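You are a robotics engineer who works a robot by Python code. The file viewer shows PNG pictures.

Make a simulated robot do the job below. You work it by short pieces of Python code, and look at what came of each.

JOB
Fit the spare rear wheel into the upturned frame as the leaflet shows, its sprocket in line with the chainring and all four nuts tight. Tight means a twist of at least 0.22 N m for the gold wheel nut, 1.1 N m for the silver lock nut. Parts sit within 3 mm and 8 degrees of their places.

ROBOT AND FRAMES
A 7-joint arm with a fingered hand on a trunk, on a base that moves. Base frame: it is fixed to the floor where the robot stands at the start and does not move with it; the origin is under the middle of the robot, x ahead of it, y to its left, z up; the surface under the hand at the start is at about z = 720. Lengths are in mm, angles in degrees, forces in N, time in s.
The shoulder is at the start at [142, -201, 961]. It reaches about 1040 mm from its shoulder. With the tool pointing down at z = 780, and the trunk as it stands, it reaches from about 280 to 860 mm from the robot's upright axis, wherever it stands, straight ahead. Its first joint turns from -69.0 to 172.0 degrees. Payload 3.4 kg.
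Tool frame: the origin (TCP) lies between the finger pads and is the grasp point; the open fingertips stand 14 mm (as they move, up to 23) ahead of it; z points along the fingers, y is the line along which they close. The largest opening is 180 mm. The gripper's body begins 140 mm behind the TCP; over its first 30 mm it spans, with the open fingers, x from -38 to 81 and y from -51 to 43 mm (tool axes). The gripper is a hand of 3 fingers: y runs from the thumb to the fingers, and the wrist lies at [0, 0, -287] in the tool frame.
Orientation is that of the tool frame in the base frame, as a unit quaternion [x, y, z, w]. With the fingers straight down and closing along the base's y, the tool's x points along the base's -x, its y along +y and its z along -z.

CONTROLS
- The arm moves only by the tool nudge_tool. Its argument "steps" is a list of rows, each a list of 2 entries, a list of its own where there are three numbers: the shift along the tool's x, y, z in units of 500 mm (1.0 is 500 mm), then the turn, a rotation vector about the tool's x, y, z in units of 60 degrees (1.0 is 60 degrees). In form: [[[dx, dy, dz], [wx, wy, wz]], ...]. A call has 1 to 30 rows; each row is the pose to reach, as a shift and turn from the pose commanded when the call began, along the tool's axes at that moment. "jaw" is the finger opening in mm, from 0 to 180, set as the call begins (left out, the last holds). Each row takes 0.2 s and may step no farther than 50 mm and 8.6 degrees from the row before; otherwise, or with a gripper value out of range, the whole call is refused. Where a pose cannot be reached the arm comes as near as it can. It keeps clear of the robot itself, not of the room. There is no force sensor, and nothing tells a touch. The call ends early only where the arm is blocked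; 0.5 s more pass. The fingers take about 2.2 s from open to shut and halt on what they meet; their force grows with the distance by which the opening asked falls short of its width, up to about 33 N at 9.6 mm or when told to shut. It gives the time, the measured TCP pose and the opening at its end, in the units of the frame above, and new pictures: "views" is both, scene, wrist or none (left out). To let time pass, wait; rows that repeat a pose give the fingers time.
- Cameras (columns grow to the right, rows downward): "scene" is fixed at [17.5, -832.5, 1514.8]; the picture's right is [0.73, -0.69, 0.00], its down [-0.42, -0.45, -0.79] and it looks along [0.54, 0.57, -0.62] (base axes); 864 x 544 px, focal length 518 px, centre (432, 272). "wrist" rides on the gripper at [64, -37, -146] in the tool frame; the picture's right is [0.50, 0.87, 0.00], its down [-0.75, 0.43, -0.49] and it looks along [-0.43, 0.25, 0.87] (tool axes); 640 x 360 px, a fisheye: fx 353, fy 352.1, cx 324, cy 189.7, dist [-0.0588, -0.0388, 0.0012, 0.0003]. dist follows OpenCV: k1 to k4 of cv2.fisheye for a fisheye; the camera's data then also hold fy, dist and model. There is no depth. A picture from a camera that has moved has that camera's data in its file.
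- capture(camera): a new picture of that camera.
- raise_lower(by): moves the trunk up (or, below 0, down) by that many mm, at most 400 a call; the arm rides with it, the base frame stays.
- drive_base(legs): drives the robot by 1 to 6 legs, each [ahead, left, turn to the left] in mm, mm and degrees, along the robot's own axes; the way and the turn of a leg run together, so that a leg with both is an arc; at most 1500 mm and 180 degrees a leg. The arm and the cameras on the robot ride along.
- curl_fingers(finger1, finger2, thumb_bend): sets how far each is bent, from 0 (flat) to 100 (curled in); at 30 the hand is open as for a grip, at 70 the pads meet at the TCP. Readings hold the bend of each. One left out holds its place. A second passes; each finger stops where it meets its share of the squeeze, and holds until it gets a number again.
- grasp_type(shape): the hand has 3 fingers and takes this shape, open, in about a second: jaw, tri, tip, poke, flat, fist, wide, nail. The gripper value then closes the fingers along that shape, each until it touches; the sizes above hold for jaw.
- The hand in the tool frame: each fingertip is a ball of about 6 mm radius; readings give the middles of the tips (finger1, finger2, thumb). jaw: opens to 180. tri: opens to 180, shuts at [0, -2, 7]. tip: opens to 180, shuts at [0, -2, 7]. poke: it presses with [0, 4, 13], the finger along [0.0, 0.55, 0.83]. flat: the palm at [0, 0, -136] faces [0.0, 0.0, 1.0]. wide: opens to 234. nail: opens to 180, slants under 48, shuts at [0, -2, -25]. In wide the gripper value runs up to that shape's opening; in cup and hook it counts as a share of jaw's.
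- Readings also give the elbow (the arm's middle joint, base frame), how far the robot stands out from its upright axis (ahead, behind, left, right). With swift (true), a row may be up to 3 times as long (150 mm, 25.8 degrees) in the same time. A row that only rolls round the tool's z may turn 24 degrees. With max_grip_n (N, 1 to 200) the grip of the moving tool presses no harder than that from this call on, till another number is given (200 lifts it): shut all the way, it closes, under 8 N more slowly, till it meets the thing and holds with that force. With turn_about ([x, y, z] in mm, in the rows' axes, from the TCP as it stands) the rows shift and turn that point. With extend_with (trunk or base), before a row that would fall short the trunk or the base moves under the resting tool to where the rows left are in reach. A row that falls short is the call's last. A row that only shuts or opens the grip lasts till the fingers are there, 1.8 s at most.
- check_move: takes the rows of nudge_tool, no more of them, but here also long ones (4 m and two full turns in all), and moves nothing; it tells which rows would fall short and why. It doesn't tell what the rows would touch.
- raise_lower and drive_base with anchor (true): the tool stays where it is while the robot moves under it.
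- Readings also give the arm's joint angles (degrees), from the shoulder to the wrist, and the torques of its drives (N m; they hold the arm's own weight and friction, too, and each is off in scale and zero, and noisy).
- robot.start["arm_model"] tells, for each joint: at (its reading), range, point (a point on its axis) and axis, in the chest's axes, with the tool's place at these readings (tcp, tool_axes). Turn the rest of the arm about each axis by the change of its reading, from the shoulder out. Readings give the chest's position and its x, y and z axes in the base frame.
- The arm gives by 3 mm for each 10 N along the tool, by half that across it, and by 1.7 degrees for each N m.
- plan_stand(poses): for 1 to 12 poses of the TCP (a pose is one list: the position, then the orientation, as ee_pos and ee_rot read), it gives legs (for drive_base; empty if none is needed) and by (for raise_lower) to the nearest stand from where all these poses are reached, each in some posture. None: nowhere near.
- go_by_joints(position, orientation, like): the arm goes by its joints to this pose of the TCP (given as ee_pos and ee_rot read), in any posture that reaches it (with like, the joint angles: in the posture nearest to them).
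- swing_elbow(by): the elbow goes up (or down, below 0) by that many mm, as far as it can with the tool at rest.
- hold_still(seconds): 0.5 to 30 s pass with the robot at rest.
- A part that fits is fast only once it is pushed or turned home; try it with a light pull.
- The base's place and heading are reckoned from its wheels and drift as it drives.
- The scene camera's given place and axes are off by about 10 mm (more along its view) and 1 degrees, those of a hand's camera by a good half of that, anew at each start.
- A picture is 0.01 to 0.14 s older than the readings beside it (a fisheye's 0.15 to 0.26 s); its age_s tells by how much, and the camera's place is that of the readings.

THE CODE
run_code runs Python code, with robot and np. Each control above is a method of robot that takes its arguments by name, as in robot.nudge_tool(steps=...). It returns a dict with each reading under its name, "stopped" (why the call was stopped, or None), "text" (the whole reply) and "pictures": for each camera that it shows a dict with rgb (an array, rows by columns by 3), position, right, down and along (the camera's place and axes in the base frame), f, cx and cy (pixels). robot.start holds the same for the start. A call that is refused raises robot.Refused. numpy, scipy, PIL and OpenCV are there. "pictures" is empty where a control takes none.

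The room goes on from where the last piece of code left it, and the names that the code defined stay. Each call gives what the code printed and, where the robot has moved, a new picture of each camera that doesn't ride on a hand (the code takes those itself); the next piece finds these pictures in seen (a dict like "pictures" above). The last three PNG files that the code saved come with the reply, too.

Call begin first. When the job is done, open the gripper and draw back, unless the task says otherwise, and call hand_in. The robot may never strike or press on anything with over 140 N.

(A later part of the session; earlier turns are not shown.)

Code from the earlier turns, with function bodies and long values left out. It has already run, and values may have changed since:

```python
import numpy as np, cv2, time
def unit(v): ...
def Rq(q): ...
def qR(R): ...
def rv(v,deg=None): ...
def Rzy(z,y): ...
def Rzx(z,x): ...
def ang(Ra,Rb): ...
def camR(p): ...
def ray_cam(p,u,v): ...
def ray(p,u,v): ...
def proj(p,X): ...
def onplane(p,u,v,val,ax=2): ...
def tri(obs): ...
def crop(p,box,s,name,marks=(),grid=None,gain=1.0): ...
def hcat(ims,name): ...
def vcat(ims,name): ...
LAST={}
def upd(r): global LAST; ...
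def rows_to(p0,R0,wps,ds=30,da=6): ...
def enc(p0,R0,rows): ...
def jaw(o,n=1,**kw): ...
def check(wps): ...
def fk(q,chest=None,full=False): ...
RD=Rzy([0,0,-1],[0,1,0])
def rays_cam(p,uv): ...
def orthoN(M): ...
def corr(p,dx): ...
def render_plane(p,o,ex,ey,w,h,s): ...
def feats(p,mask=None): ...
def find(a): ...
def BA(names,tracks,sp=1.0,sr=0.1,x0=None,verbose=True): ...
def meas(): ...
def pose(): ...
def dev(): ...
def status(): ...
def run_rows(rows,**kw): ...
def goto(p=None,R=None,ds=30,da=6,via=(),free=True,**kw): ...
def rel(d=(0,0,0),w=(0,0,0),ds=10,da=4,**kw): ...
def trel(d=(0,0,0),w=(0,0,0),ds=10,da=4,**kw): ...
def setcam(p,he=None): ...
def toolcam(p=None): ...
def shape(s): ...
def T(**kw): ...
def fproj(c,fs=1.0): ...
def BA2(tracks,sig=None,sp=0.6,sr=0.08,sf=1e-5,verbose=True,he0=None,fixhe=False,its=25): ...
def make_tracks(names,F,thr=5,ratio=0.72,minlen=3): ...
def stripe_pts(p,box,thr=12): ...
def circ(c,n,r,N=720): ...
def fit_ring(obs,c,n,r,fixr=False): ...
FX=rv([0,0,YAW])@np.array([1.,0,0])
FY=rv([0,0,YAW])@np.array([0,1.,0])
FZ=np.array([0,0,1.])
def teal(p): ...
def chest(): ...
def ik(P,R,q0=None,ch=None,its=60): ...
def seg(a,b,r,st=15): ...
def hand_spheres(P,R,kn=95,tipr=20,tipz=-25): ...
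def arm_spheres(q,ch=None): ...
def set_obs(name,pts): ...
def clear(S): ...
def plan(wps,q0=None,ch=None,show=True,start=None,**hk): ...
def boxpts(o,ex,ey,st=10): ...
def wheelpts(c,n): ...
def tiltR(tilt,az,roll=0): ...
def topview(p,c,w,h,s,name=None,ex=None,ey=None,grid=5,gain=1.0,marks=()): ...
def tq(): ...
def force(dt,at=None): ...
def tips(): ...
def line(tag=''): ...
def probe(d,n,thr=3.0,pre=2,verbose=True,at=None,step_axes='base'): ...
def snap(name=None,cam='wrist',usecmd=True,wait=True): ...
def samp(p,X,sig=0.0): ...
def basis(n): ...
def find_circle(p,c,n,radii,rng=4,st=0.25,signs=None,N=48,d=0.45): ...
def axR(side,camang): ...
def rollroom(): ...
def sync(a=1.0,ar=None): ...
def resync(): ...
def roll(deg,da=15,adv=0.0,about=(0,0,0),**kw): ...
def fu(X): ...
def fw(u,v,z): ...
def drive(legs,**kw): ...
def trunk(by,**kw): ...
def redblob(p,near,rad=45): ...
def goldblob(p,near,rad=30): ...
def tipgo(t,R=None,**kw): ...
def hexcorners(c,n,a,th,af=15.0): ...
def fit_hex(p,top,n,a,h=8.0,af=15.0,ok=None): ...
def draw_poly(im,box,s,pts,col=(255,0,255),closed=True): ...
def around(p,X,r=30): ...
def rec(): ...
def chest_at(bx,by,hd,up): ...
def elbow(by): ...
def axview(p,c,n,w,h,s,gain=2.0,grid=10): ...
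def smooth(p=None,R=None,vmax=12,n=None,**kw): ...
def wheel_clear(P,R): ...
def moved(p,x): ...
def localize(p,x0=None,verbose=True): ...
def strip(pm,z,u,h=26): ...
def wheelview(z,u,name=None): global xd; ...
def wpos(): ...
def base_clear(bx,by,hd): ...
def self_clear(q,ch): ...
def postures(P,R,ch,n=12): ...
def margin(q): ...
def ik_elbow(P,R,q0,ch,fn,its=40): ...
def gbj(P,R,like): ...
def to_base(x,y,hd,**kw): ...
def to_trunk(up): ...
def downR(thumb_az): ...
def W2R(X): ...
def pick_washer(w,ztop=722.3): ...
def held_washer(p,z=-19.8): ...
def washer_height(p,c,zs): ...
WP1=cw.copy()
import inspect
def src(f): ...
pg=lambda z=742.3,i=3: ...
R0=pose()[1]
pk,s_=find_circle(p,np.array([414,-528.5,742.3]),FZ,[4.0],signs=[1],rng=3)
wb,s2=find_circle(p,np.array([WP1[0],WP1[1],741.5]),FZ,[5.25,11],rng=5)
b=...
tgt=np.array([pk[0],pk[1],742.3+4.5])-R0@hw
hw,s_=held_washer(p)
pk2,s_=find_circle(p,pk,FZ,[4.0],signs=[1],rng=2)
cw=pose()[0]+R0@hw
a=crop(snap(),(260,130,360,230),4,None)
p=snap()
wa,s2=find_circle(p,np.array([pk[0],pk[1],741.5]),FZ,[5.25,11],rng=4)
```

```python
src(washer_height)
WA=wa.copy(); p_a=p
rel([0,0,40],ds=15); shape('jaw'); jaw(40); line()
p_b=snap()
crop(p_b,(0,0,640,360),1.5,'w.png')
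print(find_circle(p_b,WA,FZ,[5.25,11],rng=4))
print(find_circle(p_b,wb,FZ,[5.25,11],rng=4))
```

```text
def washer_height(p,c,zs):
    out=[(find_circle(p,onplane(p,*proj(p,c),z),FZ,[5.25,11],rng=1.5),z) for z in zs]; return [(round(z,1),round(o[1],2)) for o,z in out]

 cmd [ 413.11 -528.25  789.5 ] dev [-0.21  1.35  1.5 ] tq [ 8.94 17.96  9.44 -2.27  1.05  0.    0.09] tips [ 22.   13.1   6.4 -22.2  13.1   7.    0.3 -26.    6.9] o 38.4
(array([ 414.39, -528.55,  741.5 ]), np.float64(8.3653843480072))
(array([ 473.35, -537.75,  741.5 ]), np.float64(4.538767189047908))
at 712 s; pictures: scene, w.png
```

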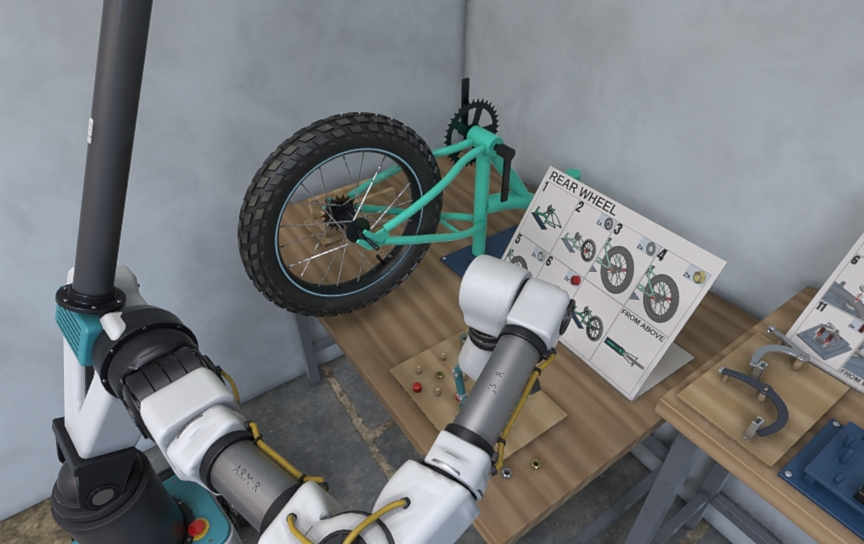

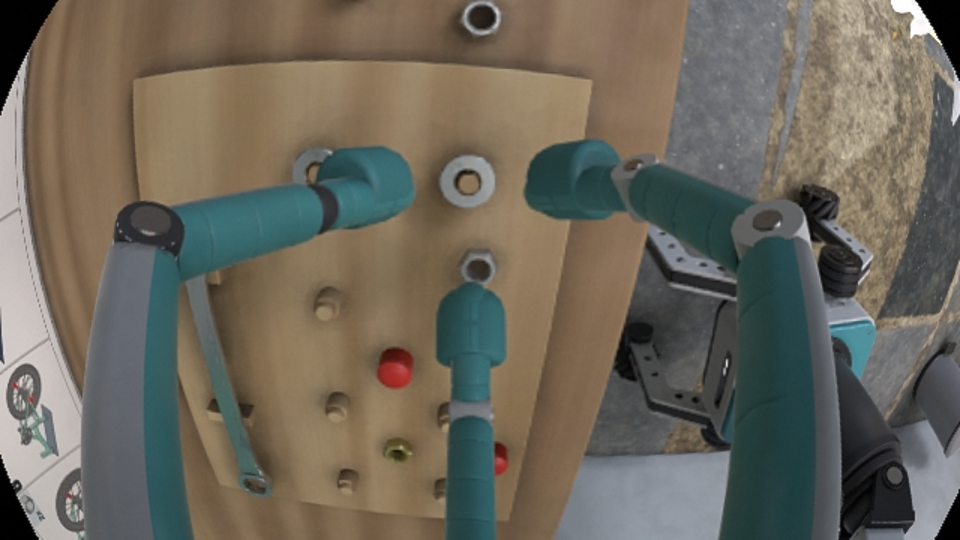

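```python
print(rollroom())
goto([WA[0],WA[1],765],ds=10); p1=snap()
roll(-90); p2=snap(); line()
roll(-90); p3=snap(); line(); print(status())
pts=[]
for pp in (p1,p2,p3):
    c,s_=find_circle(pp,WA,FZ,[5.25,11],rng=4); print(c,s_,pp['cp']-pp['P']); pts.append((pp,proj(pp,c)))
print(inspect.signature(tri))
```

```text
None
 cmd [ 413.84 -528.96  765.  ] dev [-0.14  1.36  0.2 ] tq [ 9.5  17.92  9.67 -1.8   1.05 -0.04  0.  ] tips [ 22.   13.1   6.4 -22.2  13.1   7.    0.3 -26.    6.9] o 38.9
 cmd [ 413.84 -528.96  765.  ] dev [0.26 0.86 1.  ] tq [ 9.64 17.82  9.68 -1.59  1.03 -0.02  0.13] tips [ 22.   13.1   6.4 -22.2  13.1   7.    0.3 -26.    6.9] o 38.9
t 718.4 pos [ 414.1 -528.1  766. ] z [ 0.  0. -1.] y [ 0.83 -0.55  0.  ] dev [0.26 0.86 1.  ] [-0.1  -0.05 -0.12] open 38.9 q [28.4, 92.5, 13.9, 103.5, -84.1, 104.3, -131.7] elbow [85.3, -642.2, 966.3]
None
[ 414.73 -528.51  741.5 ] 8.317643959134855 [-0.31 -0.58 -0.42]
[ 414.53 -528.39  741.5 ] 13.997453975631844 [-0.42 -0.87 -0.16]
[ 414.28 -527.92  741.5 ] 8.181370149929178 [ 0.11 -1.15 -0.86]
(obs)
at 718 s; pictures: scene
```

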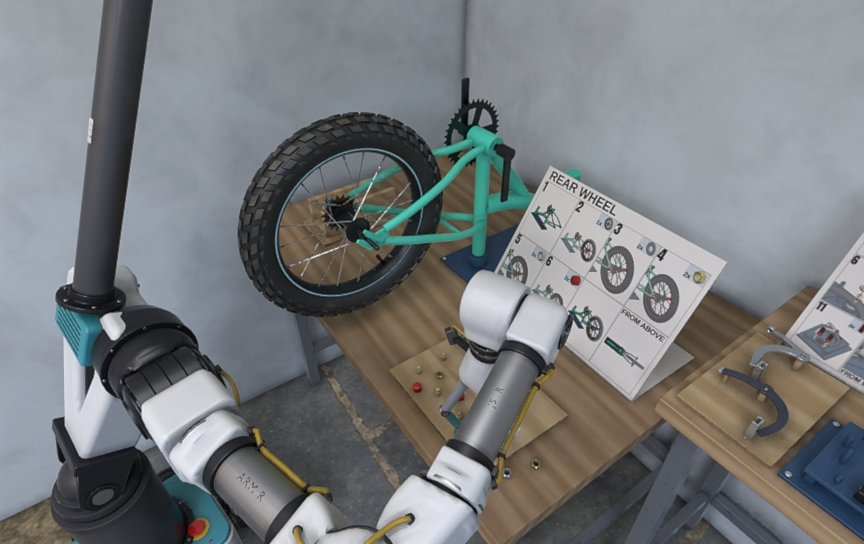

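```python
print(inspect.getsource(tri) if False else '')
try:
    print(tri([(pp,uv[0],uv[1]) for pp,uv in pts]))
except Exception as e:
    print(e); print(tri(pts))
```

```text
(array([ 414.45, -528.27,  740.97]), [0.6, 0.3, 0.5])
at 718 s; pictures: none, as the robot has not moved
```

```python
WA=np.array([414.45,-528.27,741.0])
jaw(32)
goto([WA[0],WA[1],746.8],ds=6,free=False); p=snap(); line()
def inhand(p,z=5.85,radii=(5.25,11),rng=3): return find_circle(toolcam(p),np.array([0,0,z]),[0,0,1],list(radii),rng=rng)
print(inhand(p))
crop(p,(240,100,390,230),5,'w.png')
```

```text
cmd [ 414.45 -528.27  746.8 ] dev [0.85 0.37 0.5 ] tq [ 9.16 17.71  9.49 -0.92  1.12 -0.06  0.04] tips [ 20.1  10.4   7.4 -20.3  10.9   7.4   1.1 -21.8   7.2] o 32.7
(array([-1.21, -0.3 ,  5.85]), np.float64(7.940107750618281))
at 721 s; pictures: scene, w.png
```

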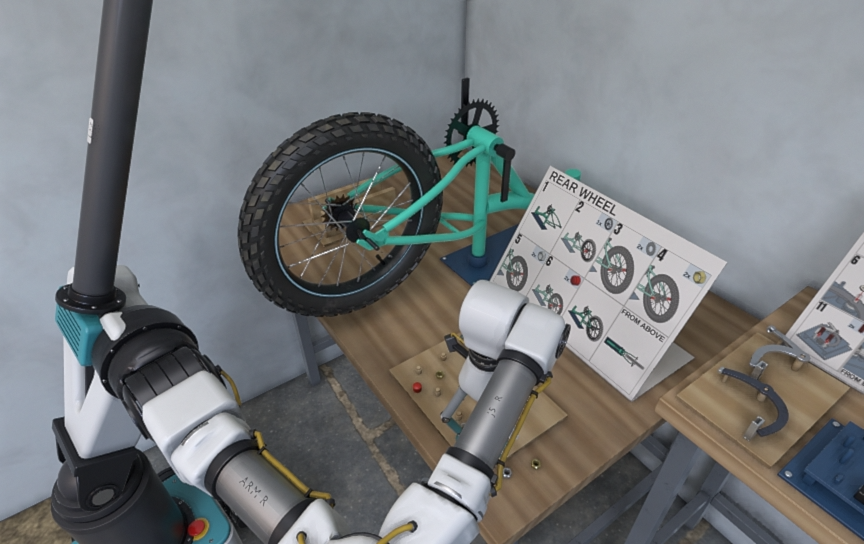

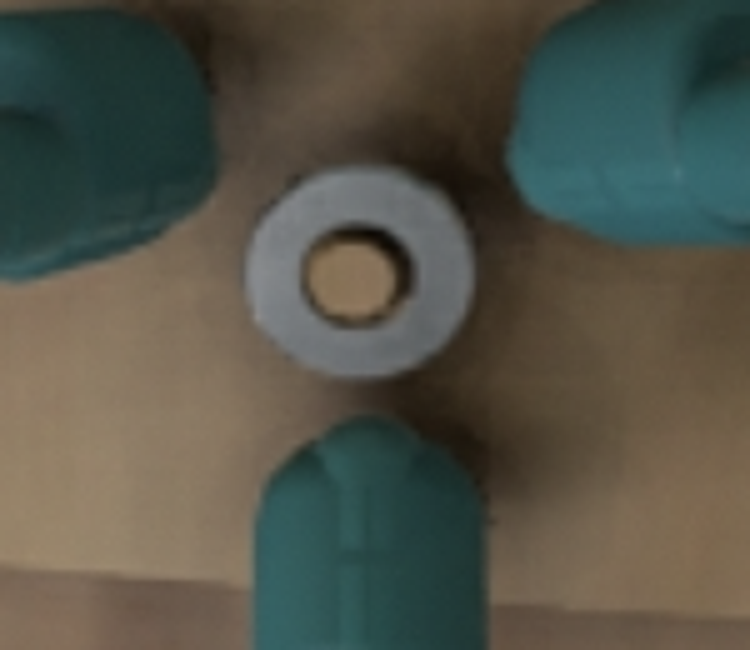

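```python
trel([-0.9,-0.2,0]); jaw(0,1,max_grip_n=8); line(); p=snap(); print(inhand(p)); a=crop(p,(260,120,370,220),4,None)
rel([0,0,14],ds=4); line(); p=snap(); print(inhand(p)); b=crop(p,(260,120,370,220),4,None)
hcat([a,b],'w.png')
```

```text
cmd [ 413.79 -528.91  746.8 ] dev [1.31 1.41 4.5 ] tq [ 6.98 16.32  6.83 -0.74  0.86  0.48  0.01] tips [  8.3   4.4   6.2  -8.8   7.4   5.6   0.6 -11.3   5.7] o 16.8
(array([-0.32, -2.38,  5.85]), np.float64(3.8362244603568936))
 cmd [ 413.79 -528.91  760.8 ] dev [0.81 0.91 1.  ] tq [ 8.58 18.1   9.07 -1.63  1.15 -0.1   0.05] tips [  7.7   3.7   5.7  -8.5   5.1   6.4  -0.1 -11.    5.2] o 15.0
(array([-0.11, -2.79,  5.85]), np.float64(3.811700577528394))
at 726 s; pictures: scene, w.png
```

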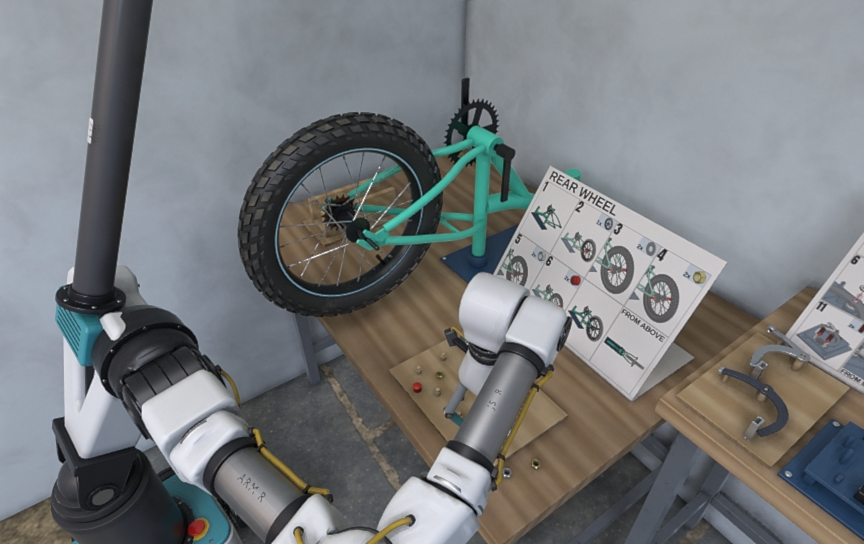

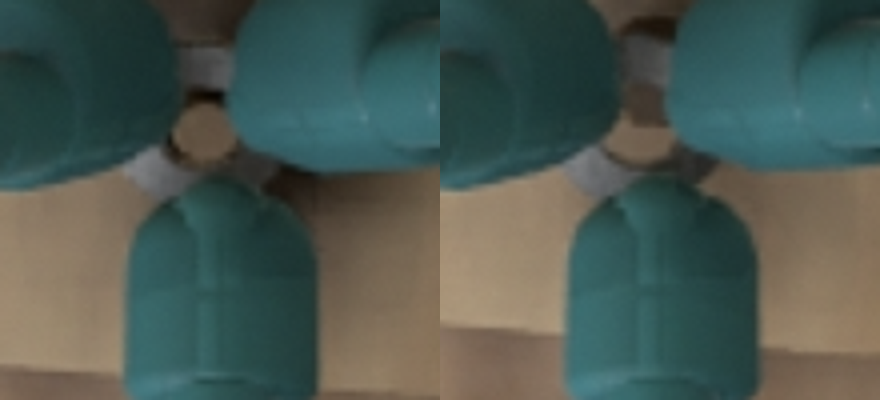

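```python
p=snap(); tc=toolcam(p)
for z in (5,7,9,11,13,15):
    print(z, find_circle(tc,np.array([0,0,z]),[0,0,1],[5.25,11],rng=5))
print(LAST.keys())
print(LAST.get('text'))
crop(p,(260,110,370,210),8,'w.png',gain=1.6)
```

```text
5 (array([ 0.23, -2.92,  5.  ]), np.float64(3.8071762960332585))
7 (array([-0.57, -2.49,  7.  ]), np.float64(3.808481367544701))
9 (array([-1.36, -2.06,  9.  ]), np.float64(3.760999573076547))
11 (array([-1.48, -1.22, 11.  ]), np.float64(3.7356043630395286))
13 (array([-2.23, -0.8 , 13.  ]), np.float64(3.7522972742042633))
15 (array([-3.01, -0.37, 15.  ]), np.float64(3.7337626829934014))
dict_keys(['stopped', 'text', 'time_s', 'ee_pos', 'ee_rot', 'opening', 'shape', 'bend', 'fingertips', 'joint angles', 'joint torques', 'elbow', 'trunk travel left (down, up)', 'robot x, y, heading', 'stands out', 'chest position', 'chest axes', 'pictures', 'settled'])
time_s: 725.5
ee_pos: [414.7, -528.0, 761.8]
ee_rot: [0.881, 0.473, 0.001, 0.0]
opening: 15.0
shape: jaw
bend: [69.0, 68.0, 67.0]
fingertips: [[7.7, 3.7, 5.7], [-8.5, 5.1, 6.4], [-0.1, -11.0, 5.2]]
joint angles: [28.4, 92.1, 13.6, 103.8, -84.6, 104.1, -131.5]
joint torques: [9.41, 18.01, 9.53, -1.21, 1.08, -0.08, 0.07]
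elbow: [86.2, -645.0, 963.3]
trunk travel left (down, up): [-57.0, 485.0]
robot x, y, heading: [-99.0, -58.2, -0.1]
stands out: [574.0, 278.0, 258.0, 655.0]
chest position: [40.5, -64.4, 949.3]
chest axes: [[0.8918, 0.0057, -0.4523], [-0.0033, 1.0, 0.0062], [0.4523, -0.0041, 0.8918]]
at 726 s; pictures: w.png
```

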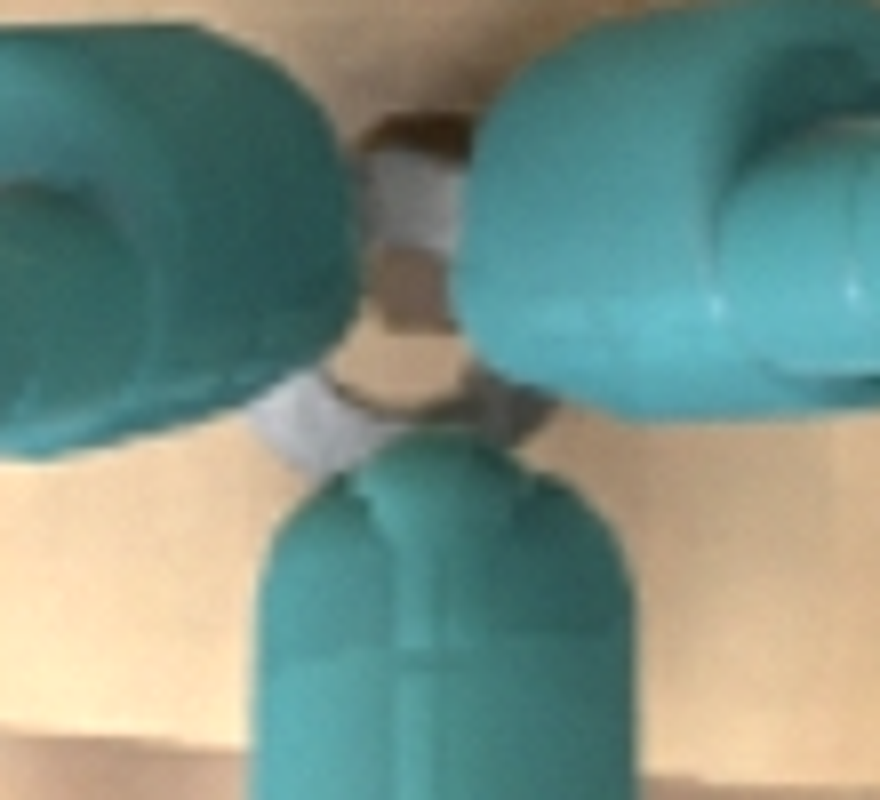

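```python
rel([0,0,-9],ds=2); line(); a=crop(snap(),(260,110,370,210),4,None,gain=1.4)
jaw(32); line(); p=snap(); b=crop(p,(260,110,370,210),4,None,gain=1.4)
print(find_circle(p,WA,FZ,[5.25,11],rng=4))
hcat([a,b],'w.png')
```

```text
cmd [ 413.79 -528.91  751.8 ] dev [0.41 1.21 4.7 ] tq [ 6.63 16.76  6.81 -0.99  0.84 -0.1  -0.02] tips [  7.7   3.7   5.7  -8.5   5.1   6.4  -0.1 -11.    5.2] o 15.3
 cmd [ 413.79 -528.91  751.8 ] dev [0.91 0.81 1.7 ] tq [ 8.75 18.74  9.37 -1.45  1.17  0.    0.14] tips [ 19.   11.8   6.6 -18.8  11.5   6.8  -0.4 -22.5   7.2] o 31.6
(array([ 414.7 , -528.34,  741.  ]), np.float64(4.1842307049102185))
at 729 s; pictures: scene, w.png
```

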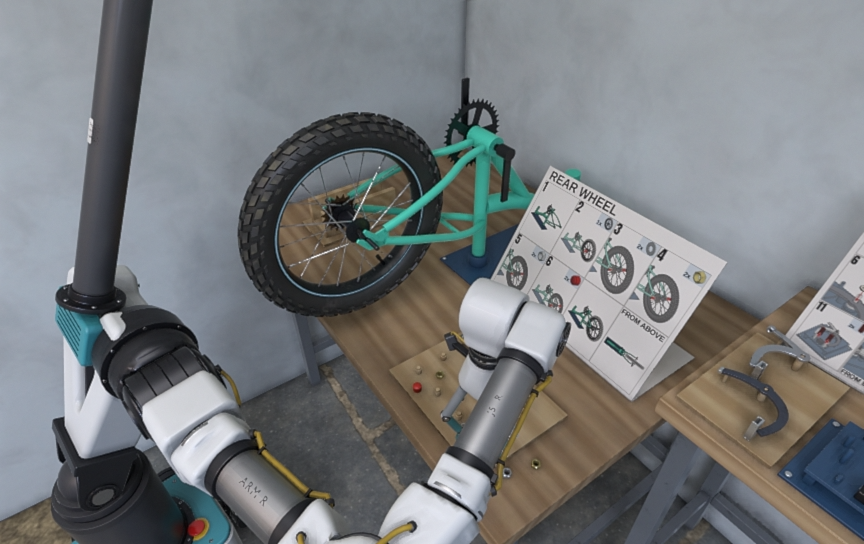

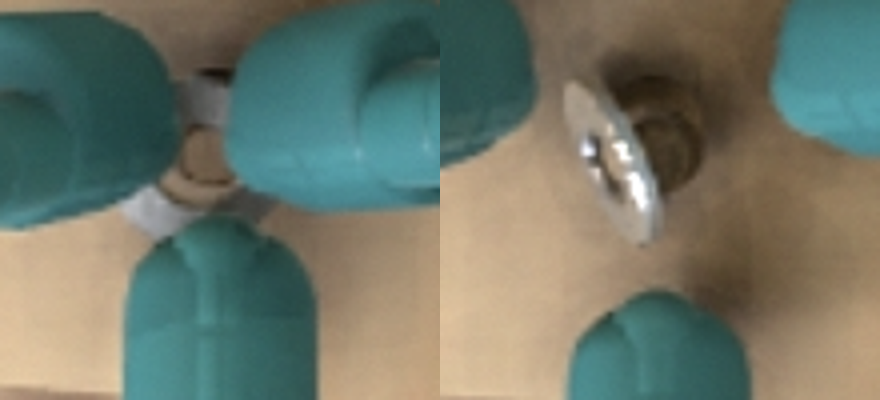

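```python
p0=snap(); a=crop(p0,(250,100,380,220),3.5,None,gain=1.4)
jaw(50); rel([0,0,25],ds=8); p1=snap(); b=crop(p1,(250,80,380,200),3.5,None,gain=1.4)
roll(90); p2=snap(); c=crop(p2,(250,80,380,200),3.5,None,gain=1.4)
hcat([a,b,c],'w.png')
```

```text
at 734 s; pictures: scene, w.png
```

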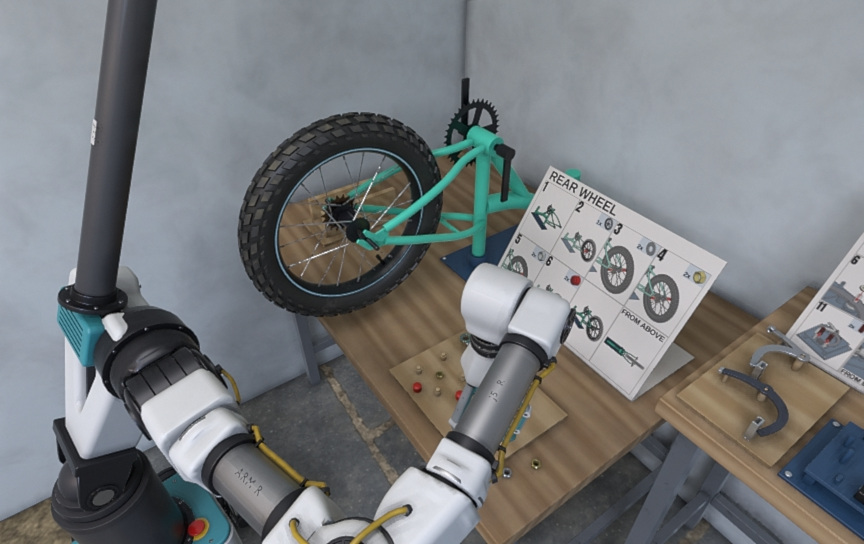

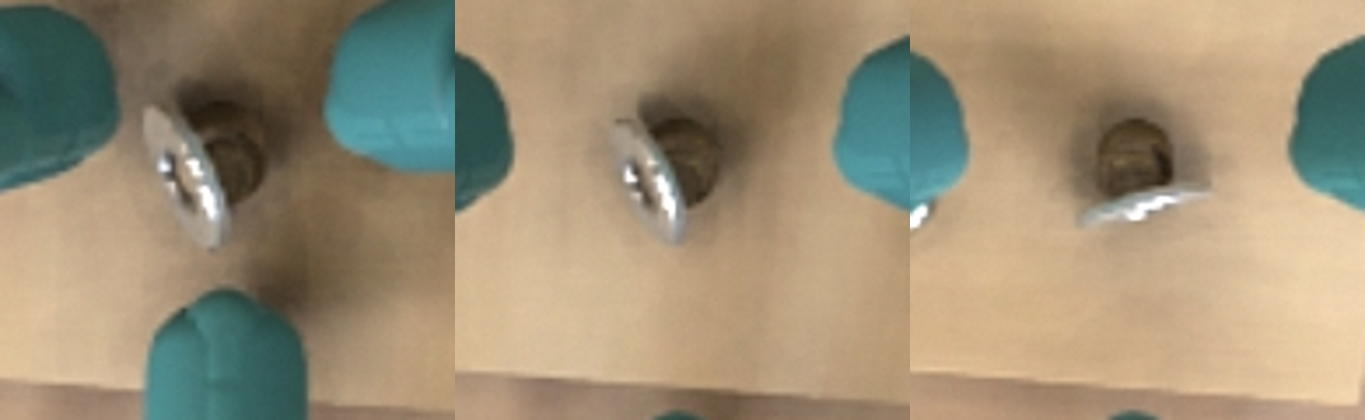

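```python
c0=np.array([WA[0],WA[1],736.5])
hcat([topview(pp,c0,110,110,4.2,gain=1.3,grid=10) for pp in (p0,p1,p2)],'w.png')
print(status()); print(fu(pose()[0]), (pose()[1]@[0,-1,0])@FX,(pose()[1]@[0,-1,0])@FY)
```

```text
t 734.2 pos [ 413.5 -528.   777.8] z [-0.  0. -1.] y [-0.56 -0.83 -0.  ] dev [-0.29  0.91  1.  ] [ 0.13  0.2  -0.2 ] open 48.8 q [31.3, 95.1, 11.1, 102.7, -81.4, 103.7, -42.1] elbow [84.5, -641.7, 981.8]
None
[   4.59 -407.74 -192.8 ] 0.4205045454437042 0.9072863856677984
at 734 s; pictures: w.png
```

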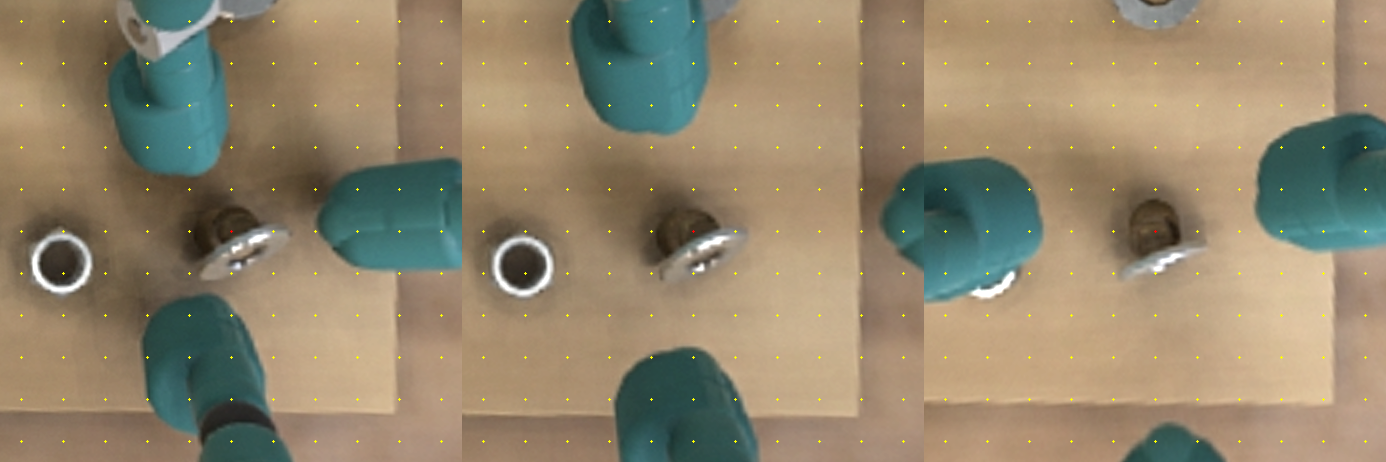

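```python
R1=downR(30); din=0.87*FX+0.5*FY; din=unit(din)
print((R1@[0,-1,0])@FX,(R1@[0,-1,0])@FY)
th=np.array(LAST['fingertips'][2]); print(th)
top=np.array([WA[0],WA[1],750.5])-2.3*FX-0.9*FY
st=top+10*din-R1@th
goto(st+[0,0,15],R1,ds=10); goto(st,ds=5,free=False); line(); pa=snap()
rel(-10*din,ds=1.5); pb=snap(); line()
rel(-7*din,ds=1.0); pc=snap(); line()
hcat([topview(pp,np.array([WA[0],WA[1],733]),110,110,4.2,gain=1.3,grid=10) for pp in (pa,pb,pc)],'w.png')
```

```text
0.8660254037844386 0.4999999999999999
[ -0.3 -30.9   7.4]
 cmd [ 392.69 -536.72  757.9 ] dev [-0.39  0.52  0.7 ] tq [ 8.31 18.08  9.26  0.07  1.03  0.05  0.07] tips [ 27.6  14.9   7.2 -27.2  16.2   8.1  -0.3 -30.9   7.4] o 48.8
 cmd [ 383.37 -540.34  757.9 ] dev [0.63 0.94 0.5 ] tq [ 7.72 17.65  8.78 -0.17  1.01 -0.03  0.08] tips [ 27.6  14.9   7.2 -27.2  16.2   8.1  -0.3 -30.9   7.4] o 48.8
 cmd [ 376.85 -542.88  757.9 ] dev [ 0.05  1.08 -0.3 ] tq [ 8.37 18.13  8.59 -0.26  1.01 -0.09  0.03] tips [ 27.6  14.9   7.2 -27.2  16.2   8.1  -0.3 -30.9   7.4] o 48.8
at 742 s; pictures: scene, w.png
```

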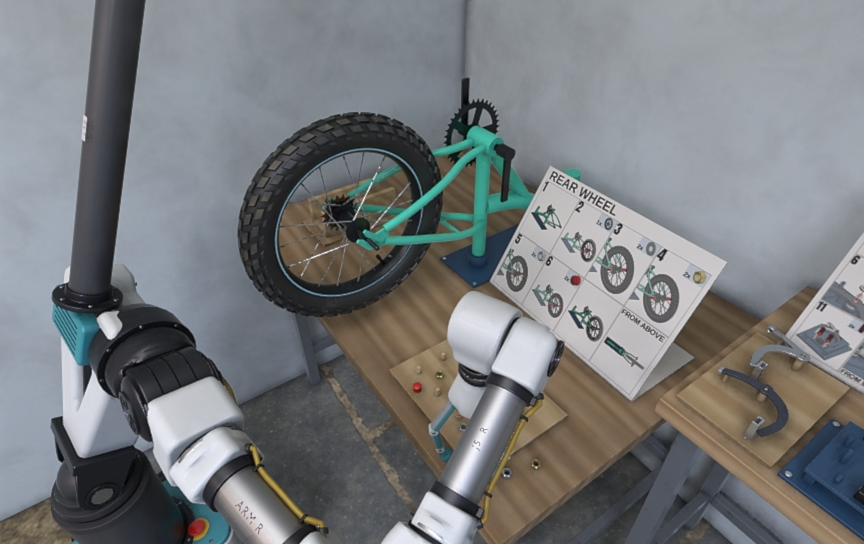

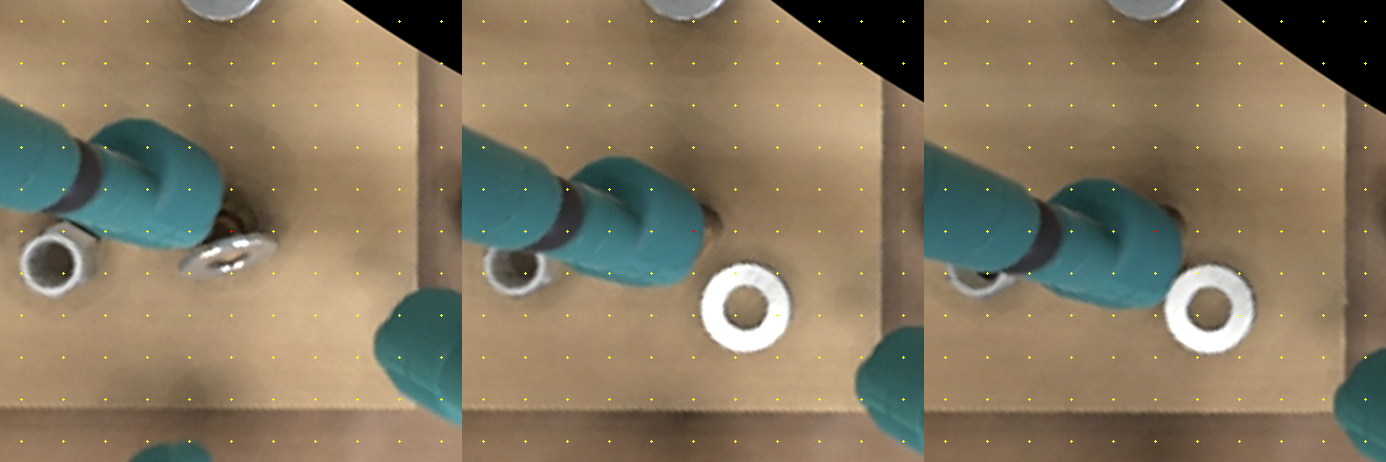

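```python
WA2,s_=find_circle(pc,np.array([WA[0],WA[1],729.3])-19*FX-12*FY,FZ,[5.25,11],rng=5); print(WA2,s_)
rel([0,0,15],ds=10); jaw(32)
goto([wb[0],wb[1],772],downR(-25),ds=15); p=snap()
WB,s_=find_circle(p,np.array([wb[0],wb[1],741]),FZ,[5.25,11],rng=4); print(WB,s_)
goto([WB[0],WB[1],744.4],ds=6,free=False); p=snap(); line()
print(inhand(p,z=3.9))
crop(p,(240,100,390,230),5,'w.png')
```

```text
[ 393.33 -537.21  729.3 ] 10.546098788496503
[ 473.99 -537.    741.  ] 8.254042444092937
 cmd [ 473.99 -537.    744.4 ] dev [ 0.41 -0.7   0.9 ] tq [11.57 15.57  9.9  -2.42  1.09 -0.05  0.04] tips [ 19.6  10.4   6.6 -19.4  11.    6.8  -0.3 -21.9   6. ] o 31.8
(array([0.18, 0.89, 3.9 ]), np.float64(9.017720868351287))
at 749 s; pictures: scene, w.png
```

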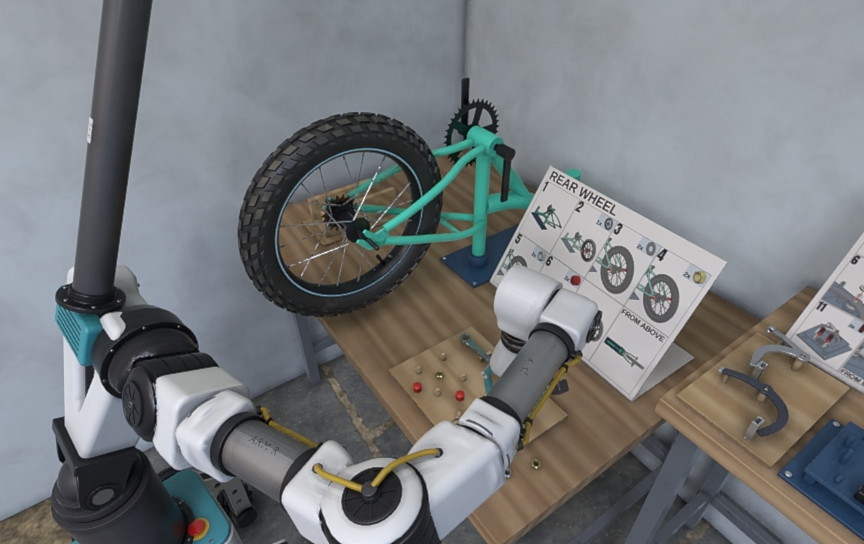

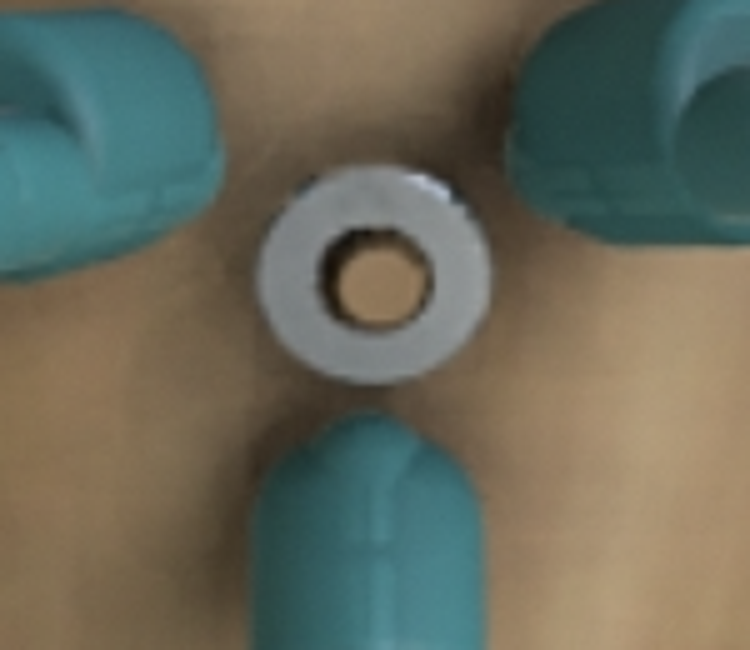

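```python
trel([0.2,0.6,0]); jaw(20,3,max_grip_n=5); line(); p=snap(); print(inhand(p,z=3.9)); line(); a=crop(p,(255,110,375,220),6,'w.png')
```

```text
cmd [ 473.38 -536.83  744.4 ] dev [ 0.52 -0.17  0.6 ] tq [11.39 15.96  9.94 -1.76  1.02 -0.05  0.1 ] tips [ 12.1   7.5   6.7 -11.7   6.5   7.7   0.  -13.5   6.7] o 16.9
(array([0.24, 2.85, 3.9 ]), np.float64(7.393054608246386))
 cmd [ 473.38 -536.83  744.4 ] dev [ 0.52 -0.17  0.6 ] tq [11.93 15.5   9.78 -2.09  1.08 -0.01  0.07] tips [ 14.    8.1   6.7 -14.6   8.2   6.7   0.3 -16.2   7.3] o 20.9
at 752 s; pictures: scene, w.png
```

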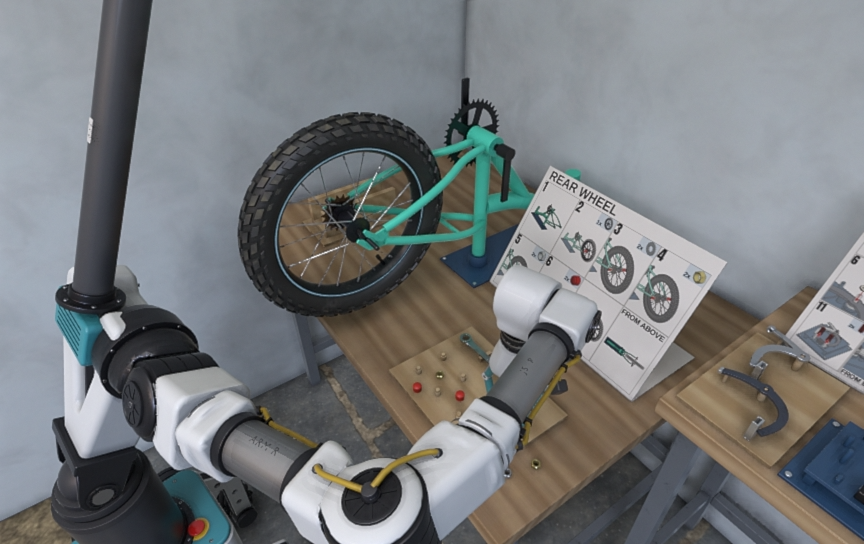

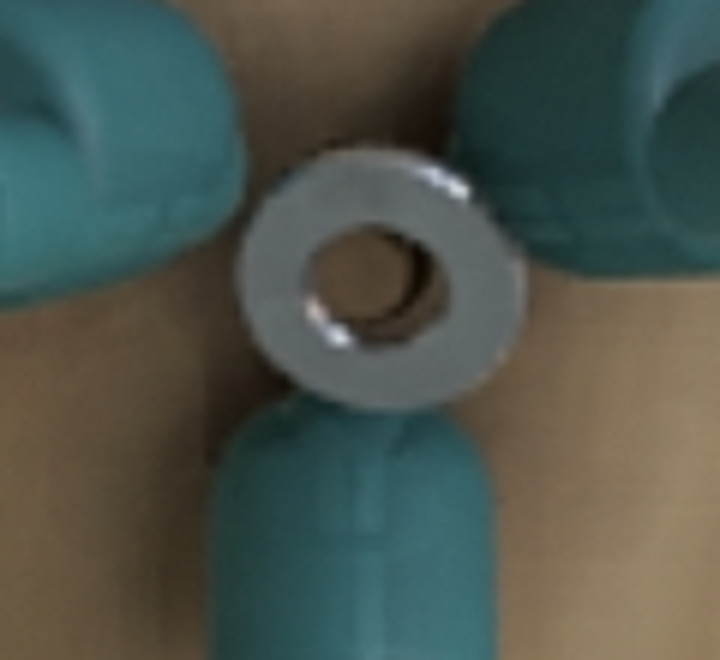

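```python
rel([0,0,-2],ds=1); jaw(25,2); a=crop(snap(),(255,110,375,220),4,None); line()
jaw(32,2); p=snap(); b=crop(p,(255,110,375,220),4,None); line()
print(find_circle(p,WB,FZ,[5.25,11],rng=4))
hcat([a,b],'w.png')
```

```text
cmd [ 473.38 -536.83  742.4 ] dev [ 0.52 -0.87  1.9 ] tq [11.51 16.1   9.91 -2.27  1.12 -0.01  0.06] tips [ 15.6   8.9   7.  -15.5   8.3   7.    1.  -18.8   7.5] o 26.2
 cmd [ 473.38 -536.83  742.4 ] dev [ 0.52 -0.87  1.9 ] tq [11.47 16.15  9.67 -2.16  1.11 -0.04  0.07] tips [ 19.5  10.8   7.4 -19.   11.3   6.4   0.2 -21.8   6.7] o 32.5
(array([ 473.65, -537.09,  741.  ]), np.float64(8.802587842866684))
at 756 s; pictures: scene, w.png
```

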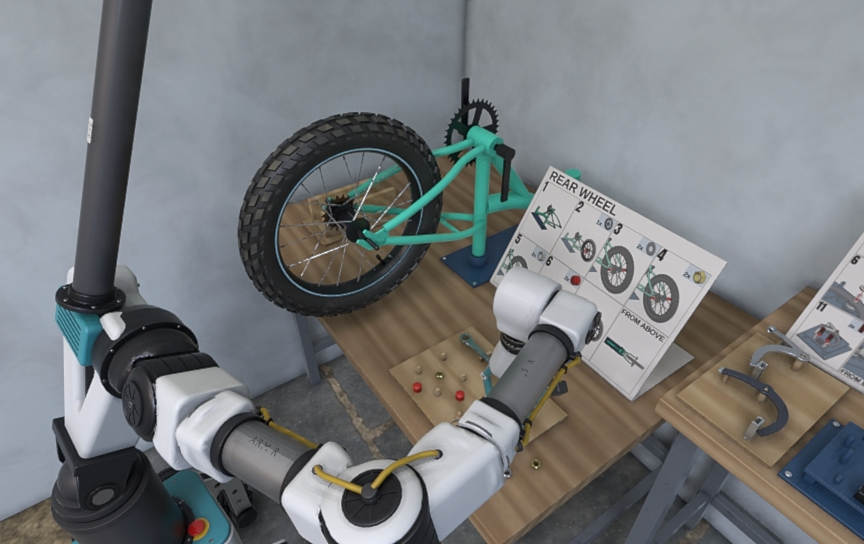

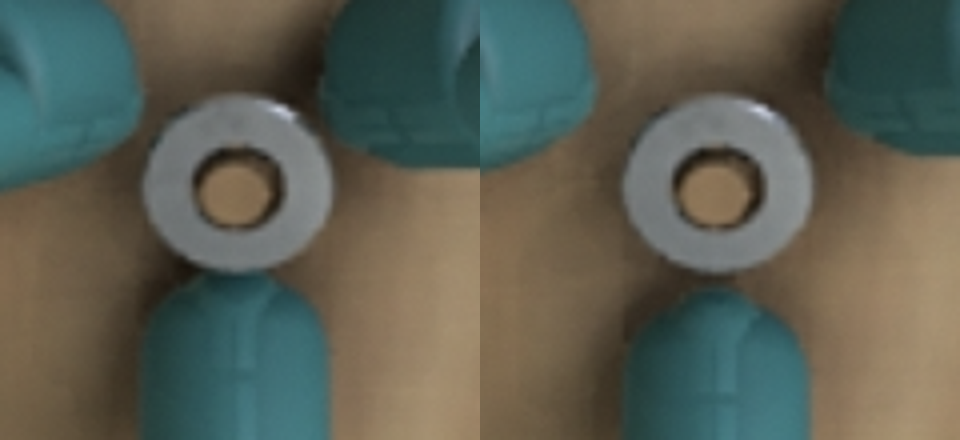

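```python
rel([0,0,30],ds=10); shape('nail'); jaw(34)
WB=np.array([473.7,-537.1,741.])
goto([WB[0],WB[1],730],ds=10); p=snap()
cc,s_=find_circle(p,WB,FZ,[5.25,11],rng=4); print(cc,s_)
goto([cc[0],cc[1],719.6],ds=4,free=False); p=snap(); line()
c2,s2=find_circle(toolcam(p),np.array([0,0,-20.5]),[0,0,1],[5.25,11],rng=4); print(c2,s2)
crop(p,(240,110,390,250),4,'w.png')
```

```text
[ 473.52 -536.91  741.  ] 7.688368223485041
 cmd [ 473.52 -536.91  719.6 ] dev [ 1.58  0.71 -1.4 ] tq [11.42 15.65  9.58 -2.38  1.11 -0.08  0.01] tips [ 20.3  12.3 -23.9 -20.8  11.4 -23.4   0.5 -23.2 -25.1] o 34.3
[  1.1   0.4 -20.5] 8.5443622552378
at 764 s; pictures: scene, w.png
```

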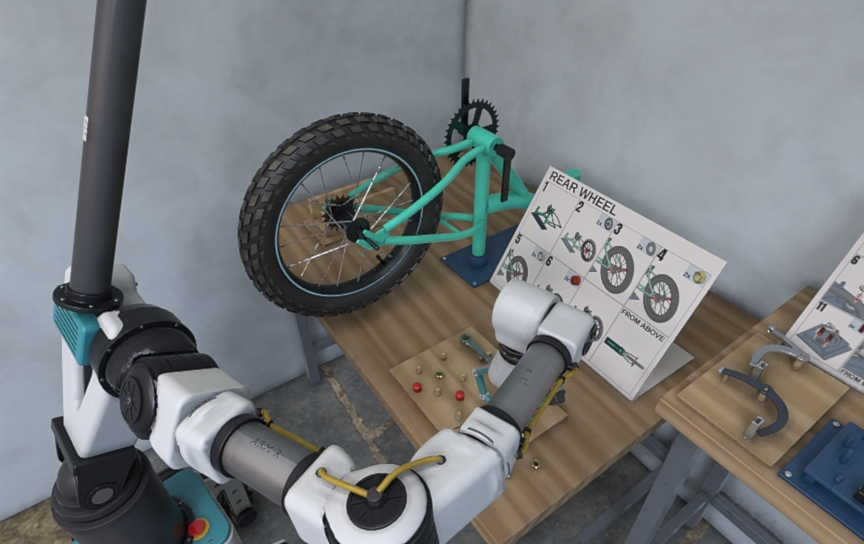

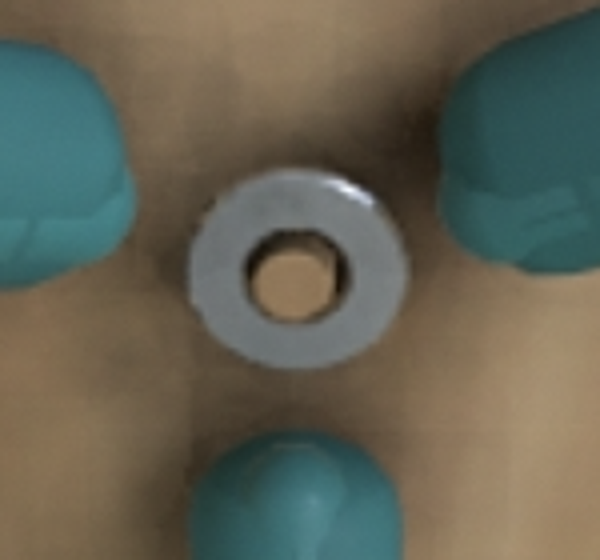

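```python
trel([1.1,0.9,0]); line(); jaw(0,1,max_grip_n=5); line(); p=snap(); print(held_washer(p)); a=crop(p,(260,130,360,230),4,None,gain=1.3)
rel([0,0,10],ds=4); line(); p=snap(); print(held_washer(p)); b=crop(p,(260,130,360,230),4,None,gain=1.3)
for i in range(3):
    upd(robot.hold_still(seconds=5)); line(); p=snap(); print(held_washer(p))
hcat([a,b,crop(p,(260,130,360,230),4,None,gain=1.3)],'w.png')
```

```text
cmd [ 472.16 -537.33  719.6 ] dev [ 1.64  1.03 -1.3 ] tq [12.23 14.54  9.9  -1.78  0.98 -0.01  0.1 ] tips [ 20.3  12.3 -23.9 -20.8  11.4 -23.4   0.5 -23.2 -25.1] o 34.3
 cmd [ 472.16 -537.33  719.6 ] dev [0.54 0.43 0.6 ] tq [11.27 14.58  9.38 -1.86  0.79 -0.07  0.06] tips [ 12.1   6.7 -24.7 -12.5   6.6 -25.8   0.1 -13.1 -26. ] o 16.1
(array([ -0.71,  -0.57, -19.8 ]), np.float64(5.9156419303006125))
 cmd [ 472.16 -537.33  729.6 ] dev [0.14 0.13 0.6 ] tq [11.54 15.63  9.7  -2.47  1.15 -0.1   0.02] tips [ 12.8   5.5 -24.9 -12.5   7.1 -24.6  -0.7 -12.4 -25.4] o 15.3
(array([ -0.27,  -1.01, -19.8 ]), np.float64(6.115035860745441))
 cmd [ 472.16 -537.33  729.6 ] dev [ 0.34 -0.07  0.7 ] tq [11.85 15.21 10.03 -2.26  1.07 -0.04  0.06] tips [ 11.7   7.1 -25.  -12.8   6.7 -25.7   0.5 -12.7 -26.4] o 15.6
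(array([ -0.57,  -0.51, -19.8 ]), np.float64(5.907728051994171))
 cmd [ 472.16 -537.33  729.6 ] dev [ 0.34 -0.07  0.7 ] tq [11.96 15.4   9.78 -2.03  1.07 -0.06  0.09] tips [ 11.7   7.1 -25.  -12.8   6.7 -25.7   0.5 -12.7 -26.4] o 15.7
(array([ -0.66,  -0.7 , -19.8 ]), np.float64(5.675680475672192))
 cmd [ 472.16 -537.33  729.6 ] dev [ 0.34 -0.07  0.7 ] tq [11.91 15.41 10.02 -2.11  1.07 -0.05  0.05] tips [ 11.7   7.1 -25.  -12.8   6.7 -25.7   0.5 -12.7 -26.4] o 15.8
(array([ -0.54,  -0.95, -19.8 ]), np.float64(5.656511329661819))
at 784 s; pictures: scene, w.png
```

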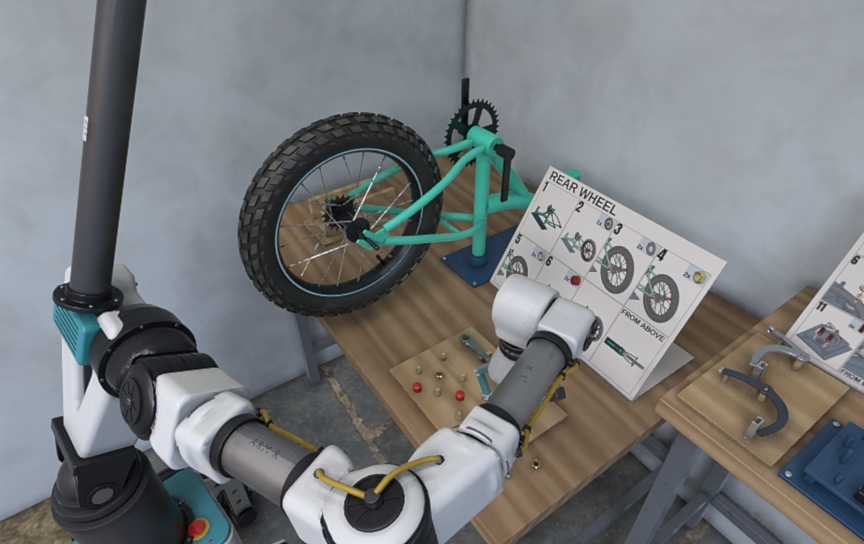

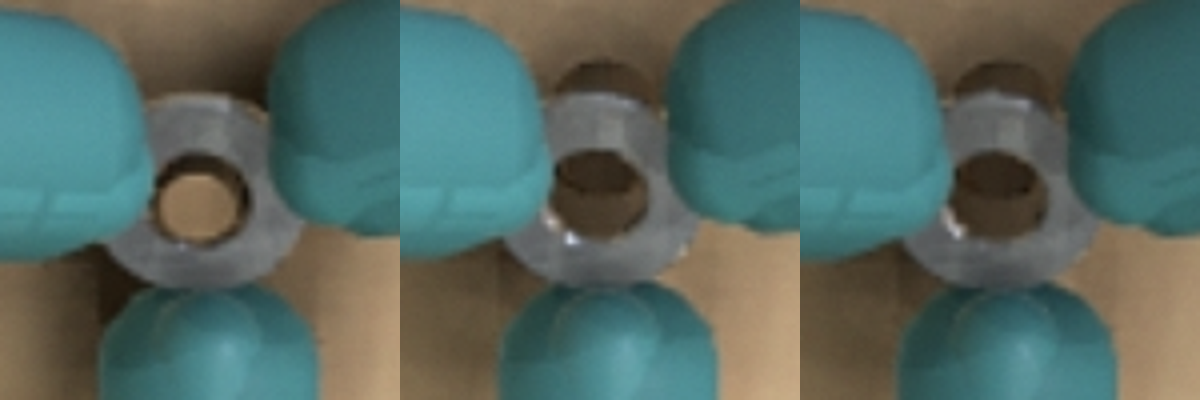

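```python
P0,R0=pose()
AT=W2R(fw(0,-104.7,0)); print(AT, fu(AT))
Ra=rv([0,0,60])@RD; Rb=rv([45,0,0])@Ra; Rc=axR('R',180)
print(ang(R0,Ra) if True else 0, ang(Rb,Rc))
wps=[(P0+[0,0,70],R0),(np.array([450,-470,850.]),Ra),(np.array([440,-370,920.]),Rb),(AT-FY*50,Rc),(AT-FY*5,Rc)]
for i in range(1,len(wps)+1): plan(wps[:i],tipz=-25)
print(check(wps))
for ca in (135,90,45): plan(wps+[(AT-FY*5,axR('R',ca))],tipz=-25)
```

```text
[ 451.22 -229.01  969.72] [  -3.51 -105.62    0.12]
3.689264214755848 45.781380069531764
ikerr 0.0 q [ -2. 105.  36.  90. -77.  97.  43.] {'palm': (158, 'table'), 'cam': (163, 'table'), 'fing': (51, 'table'), 'upper': (199, 'wheel'), 'elbow': (251, 'table'), 'fore': (253, 'table'), 'wrist': (219, 'wheel')}
ikerr 0.0 q [  2. 108.  39.  98. -71. 101.  50.] {'palm': (158, 'table'), 'cam': (163, 'table'), 'fing': (51, 'table'), 'upper': (199, 'wheel'), 'elbow': (251, 'table'), 'fore': (242, 'wheel'), 'wrist': (206, 'wheel')}
ikerr 0.0 q [ -3.  98.  43.  93. -38.  93.  45.] {'palm': (158, 'table'), 'cam': (163, 'table'), 'fing': (51, 'table'), 'upper': (199, 'wheel'), 'elbow': (241, 'table'), 'fore': (242, 'wheel'), 'wrist': (206, 'wheel')}
ikerr 0.0 q [ -9.  82.  34. 113.  -7.  63.  31.] {'palm': (158, 'table'), 'cam': (148, 'table'), 'fing': (51, 'table'), 'upper': (199, 'wheel'), 'elbow': (223, 'table'), 'fore': (162, 'table'), 'wrist': (150, 'table')}
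ikerr 0.0 q [ -9.  86.  31. 118.  -3.  55.  27.] {'palm': (131, 'wheel'), 'cam': (148, 'table'), 'fing': (48, 'wheel'), 'upper': (199, 'wheel'), 'elbow': (223, 'table'), 'fore': (162, 'table'), 'wrist': (150, 'table')}
every row is in reach
fingertips at the last pose, as now bent (base frame): [[434.0, -256.0, 962.0], [446.0, -258.0, 984.0], [457.0, -261.0, 963.0]]
ikerr 0.1 q [-12.  87.  34. 118.  -3.  55.  71.] {'palm': (131, 'wheel'), 'cam': (148, 'table'), 'fing': (48, 'wheel'), 'upper': (199, 'wheel'), 'elbow': (223, 'table'), 'fore': (162, 'table'), 'wrist': (150, 'table')}
ikerr 0.1 q [-15.  87.  36. 118.  -2.  55. 116.] {'palm': (131, 'wheel'), 'cam': (148, 'table'), 'fing': (47, 'wheel'), 'upper': (199, 'wheel'), 'elbow': (223, 'table'), 'fore': (162, 'table'), 'wrist': (150, 'table')}
ikerr 0.2 q [-17.  87.  38. 118.  -2.  55. 161.] {'palm': (131, 'wheel'), 'cam': (148, 'table'), 'fing': (47, 'wheel'), 'upper': (199, 'wheel'), 'elbow': (223, 'table'), 'fore': (162, 'table'), 'wrist': (150, 'table')}
at 784 s; pictures: scene
```

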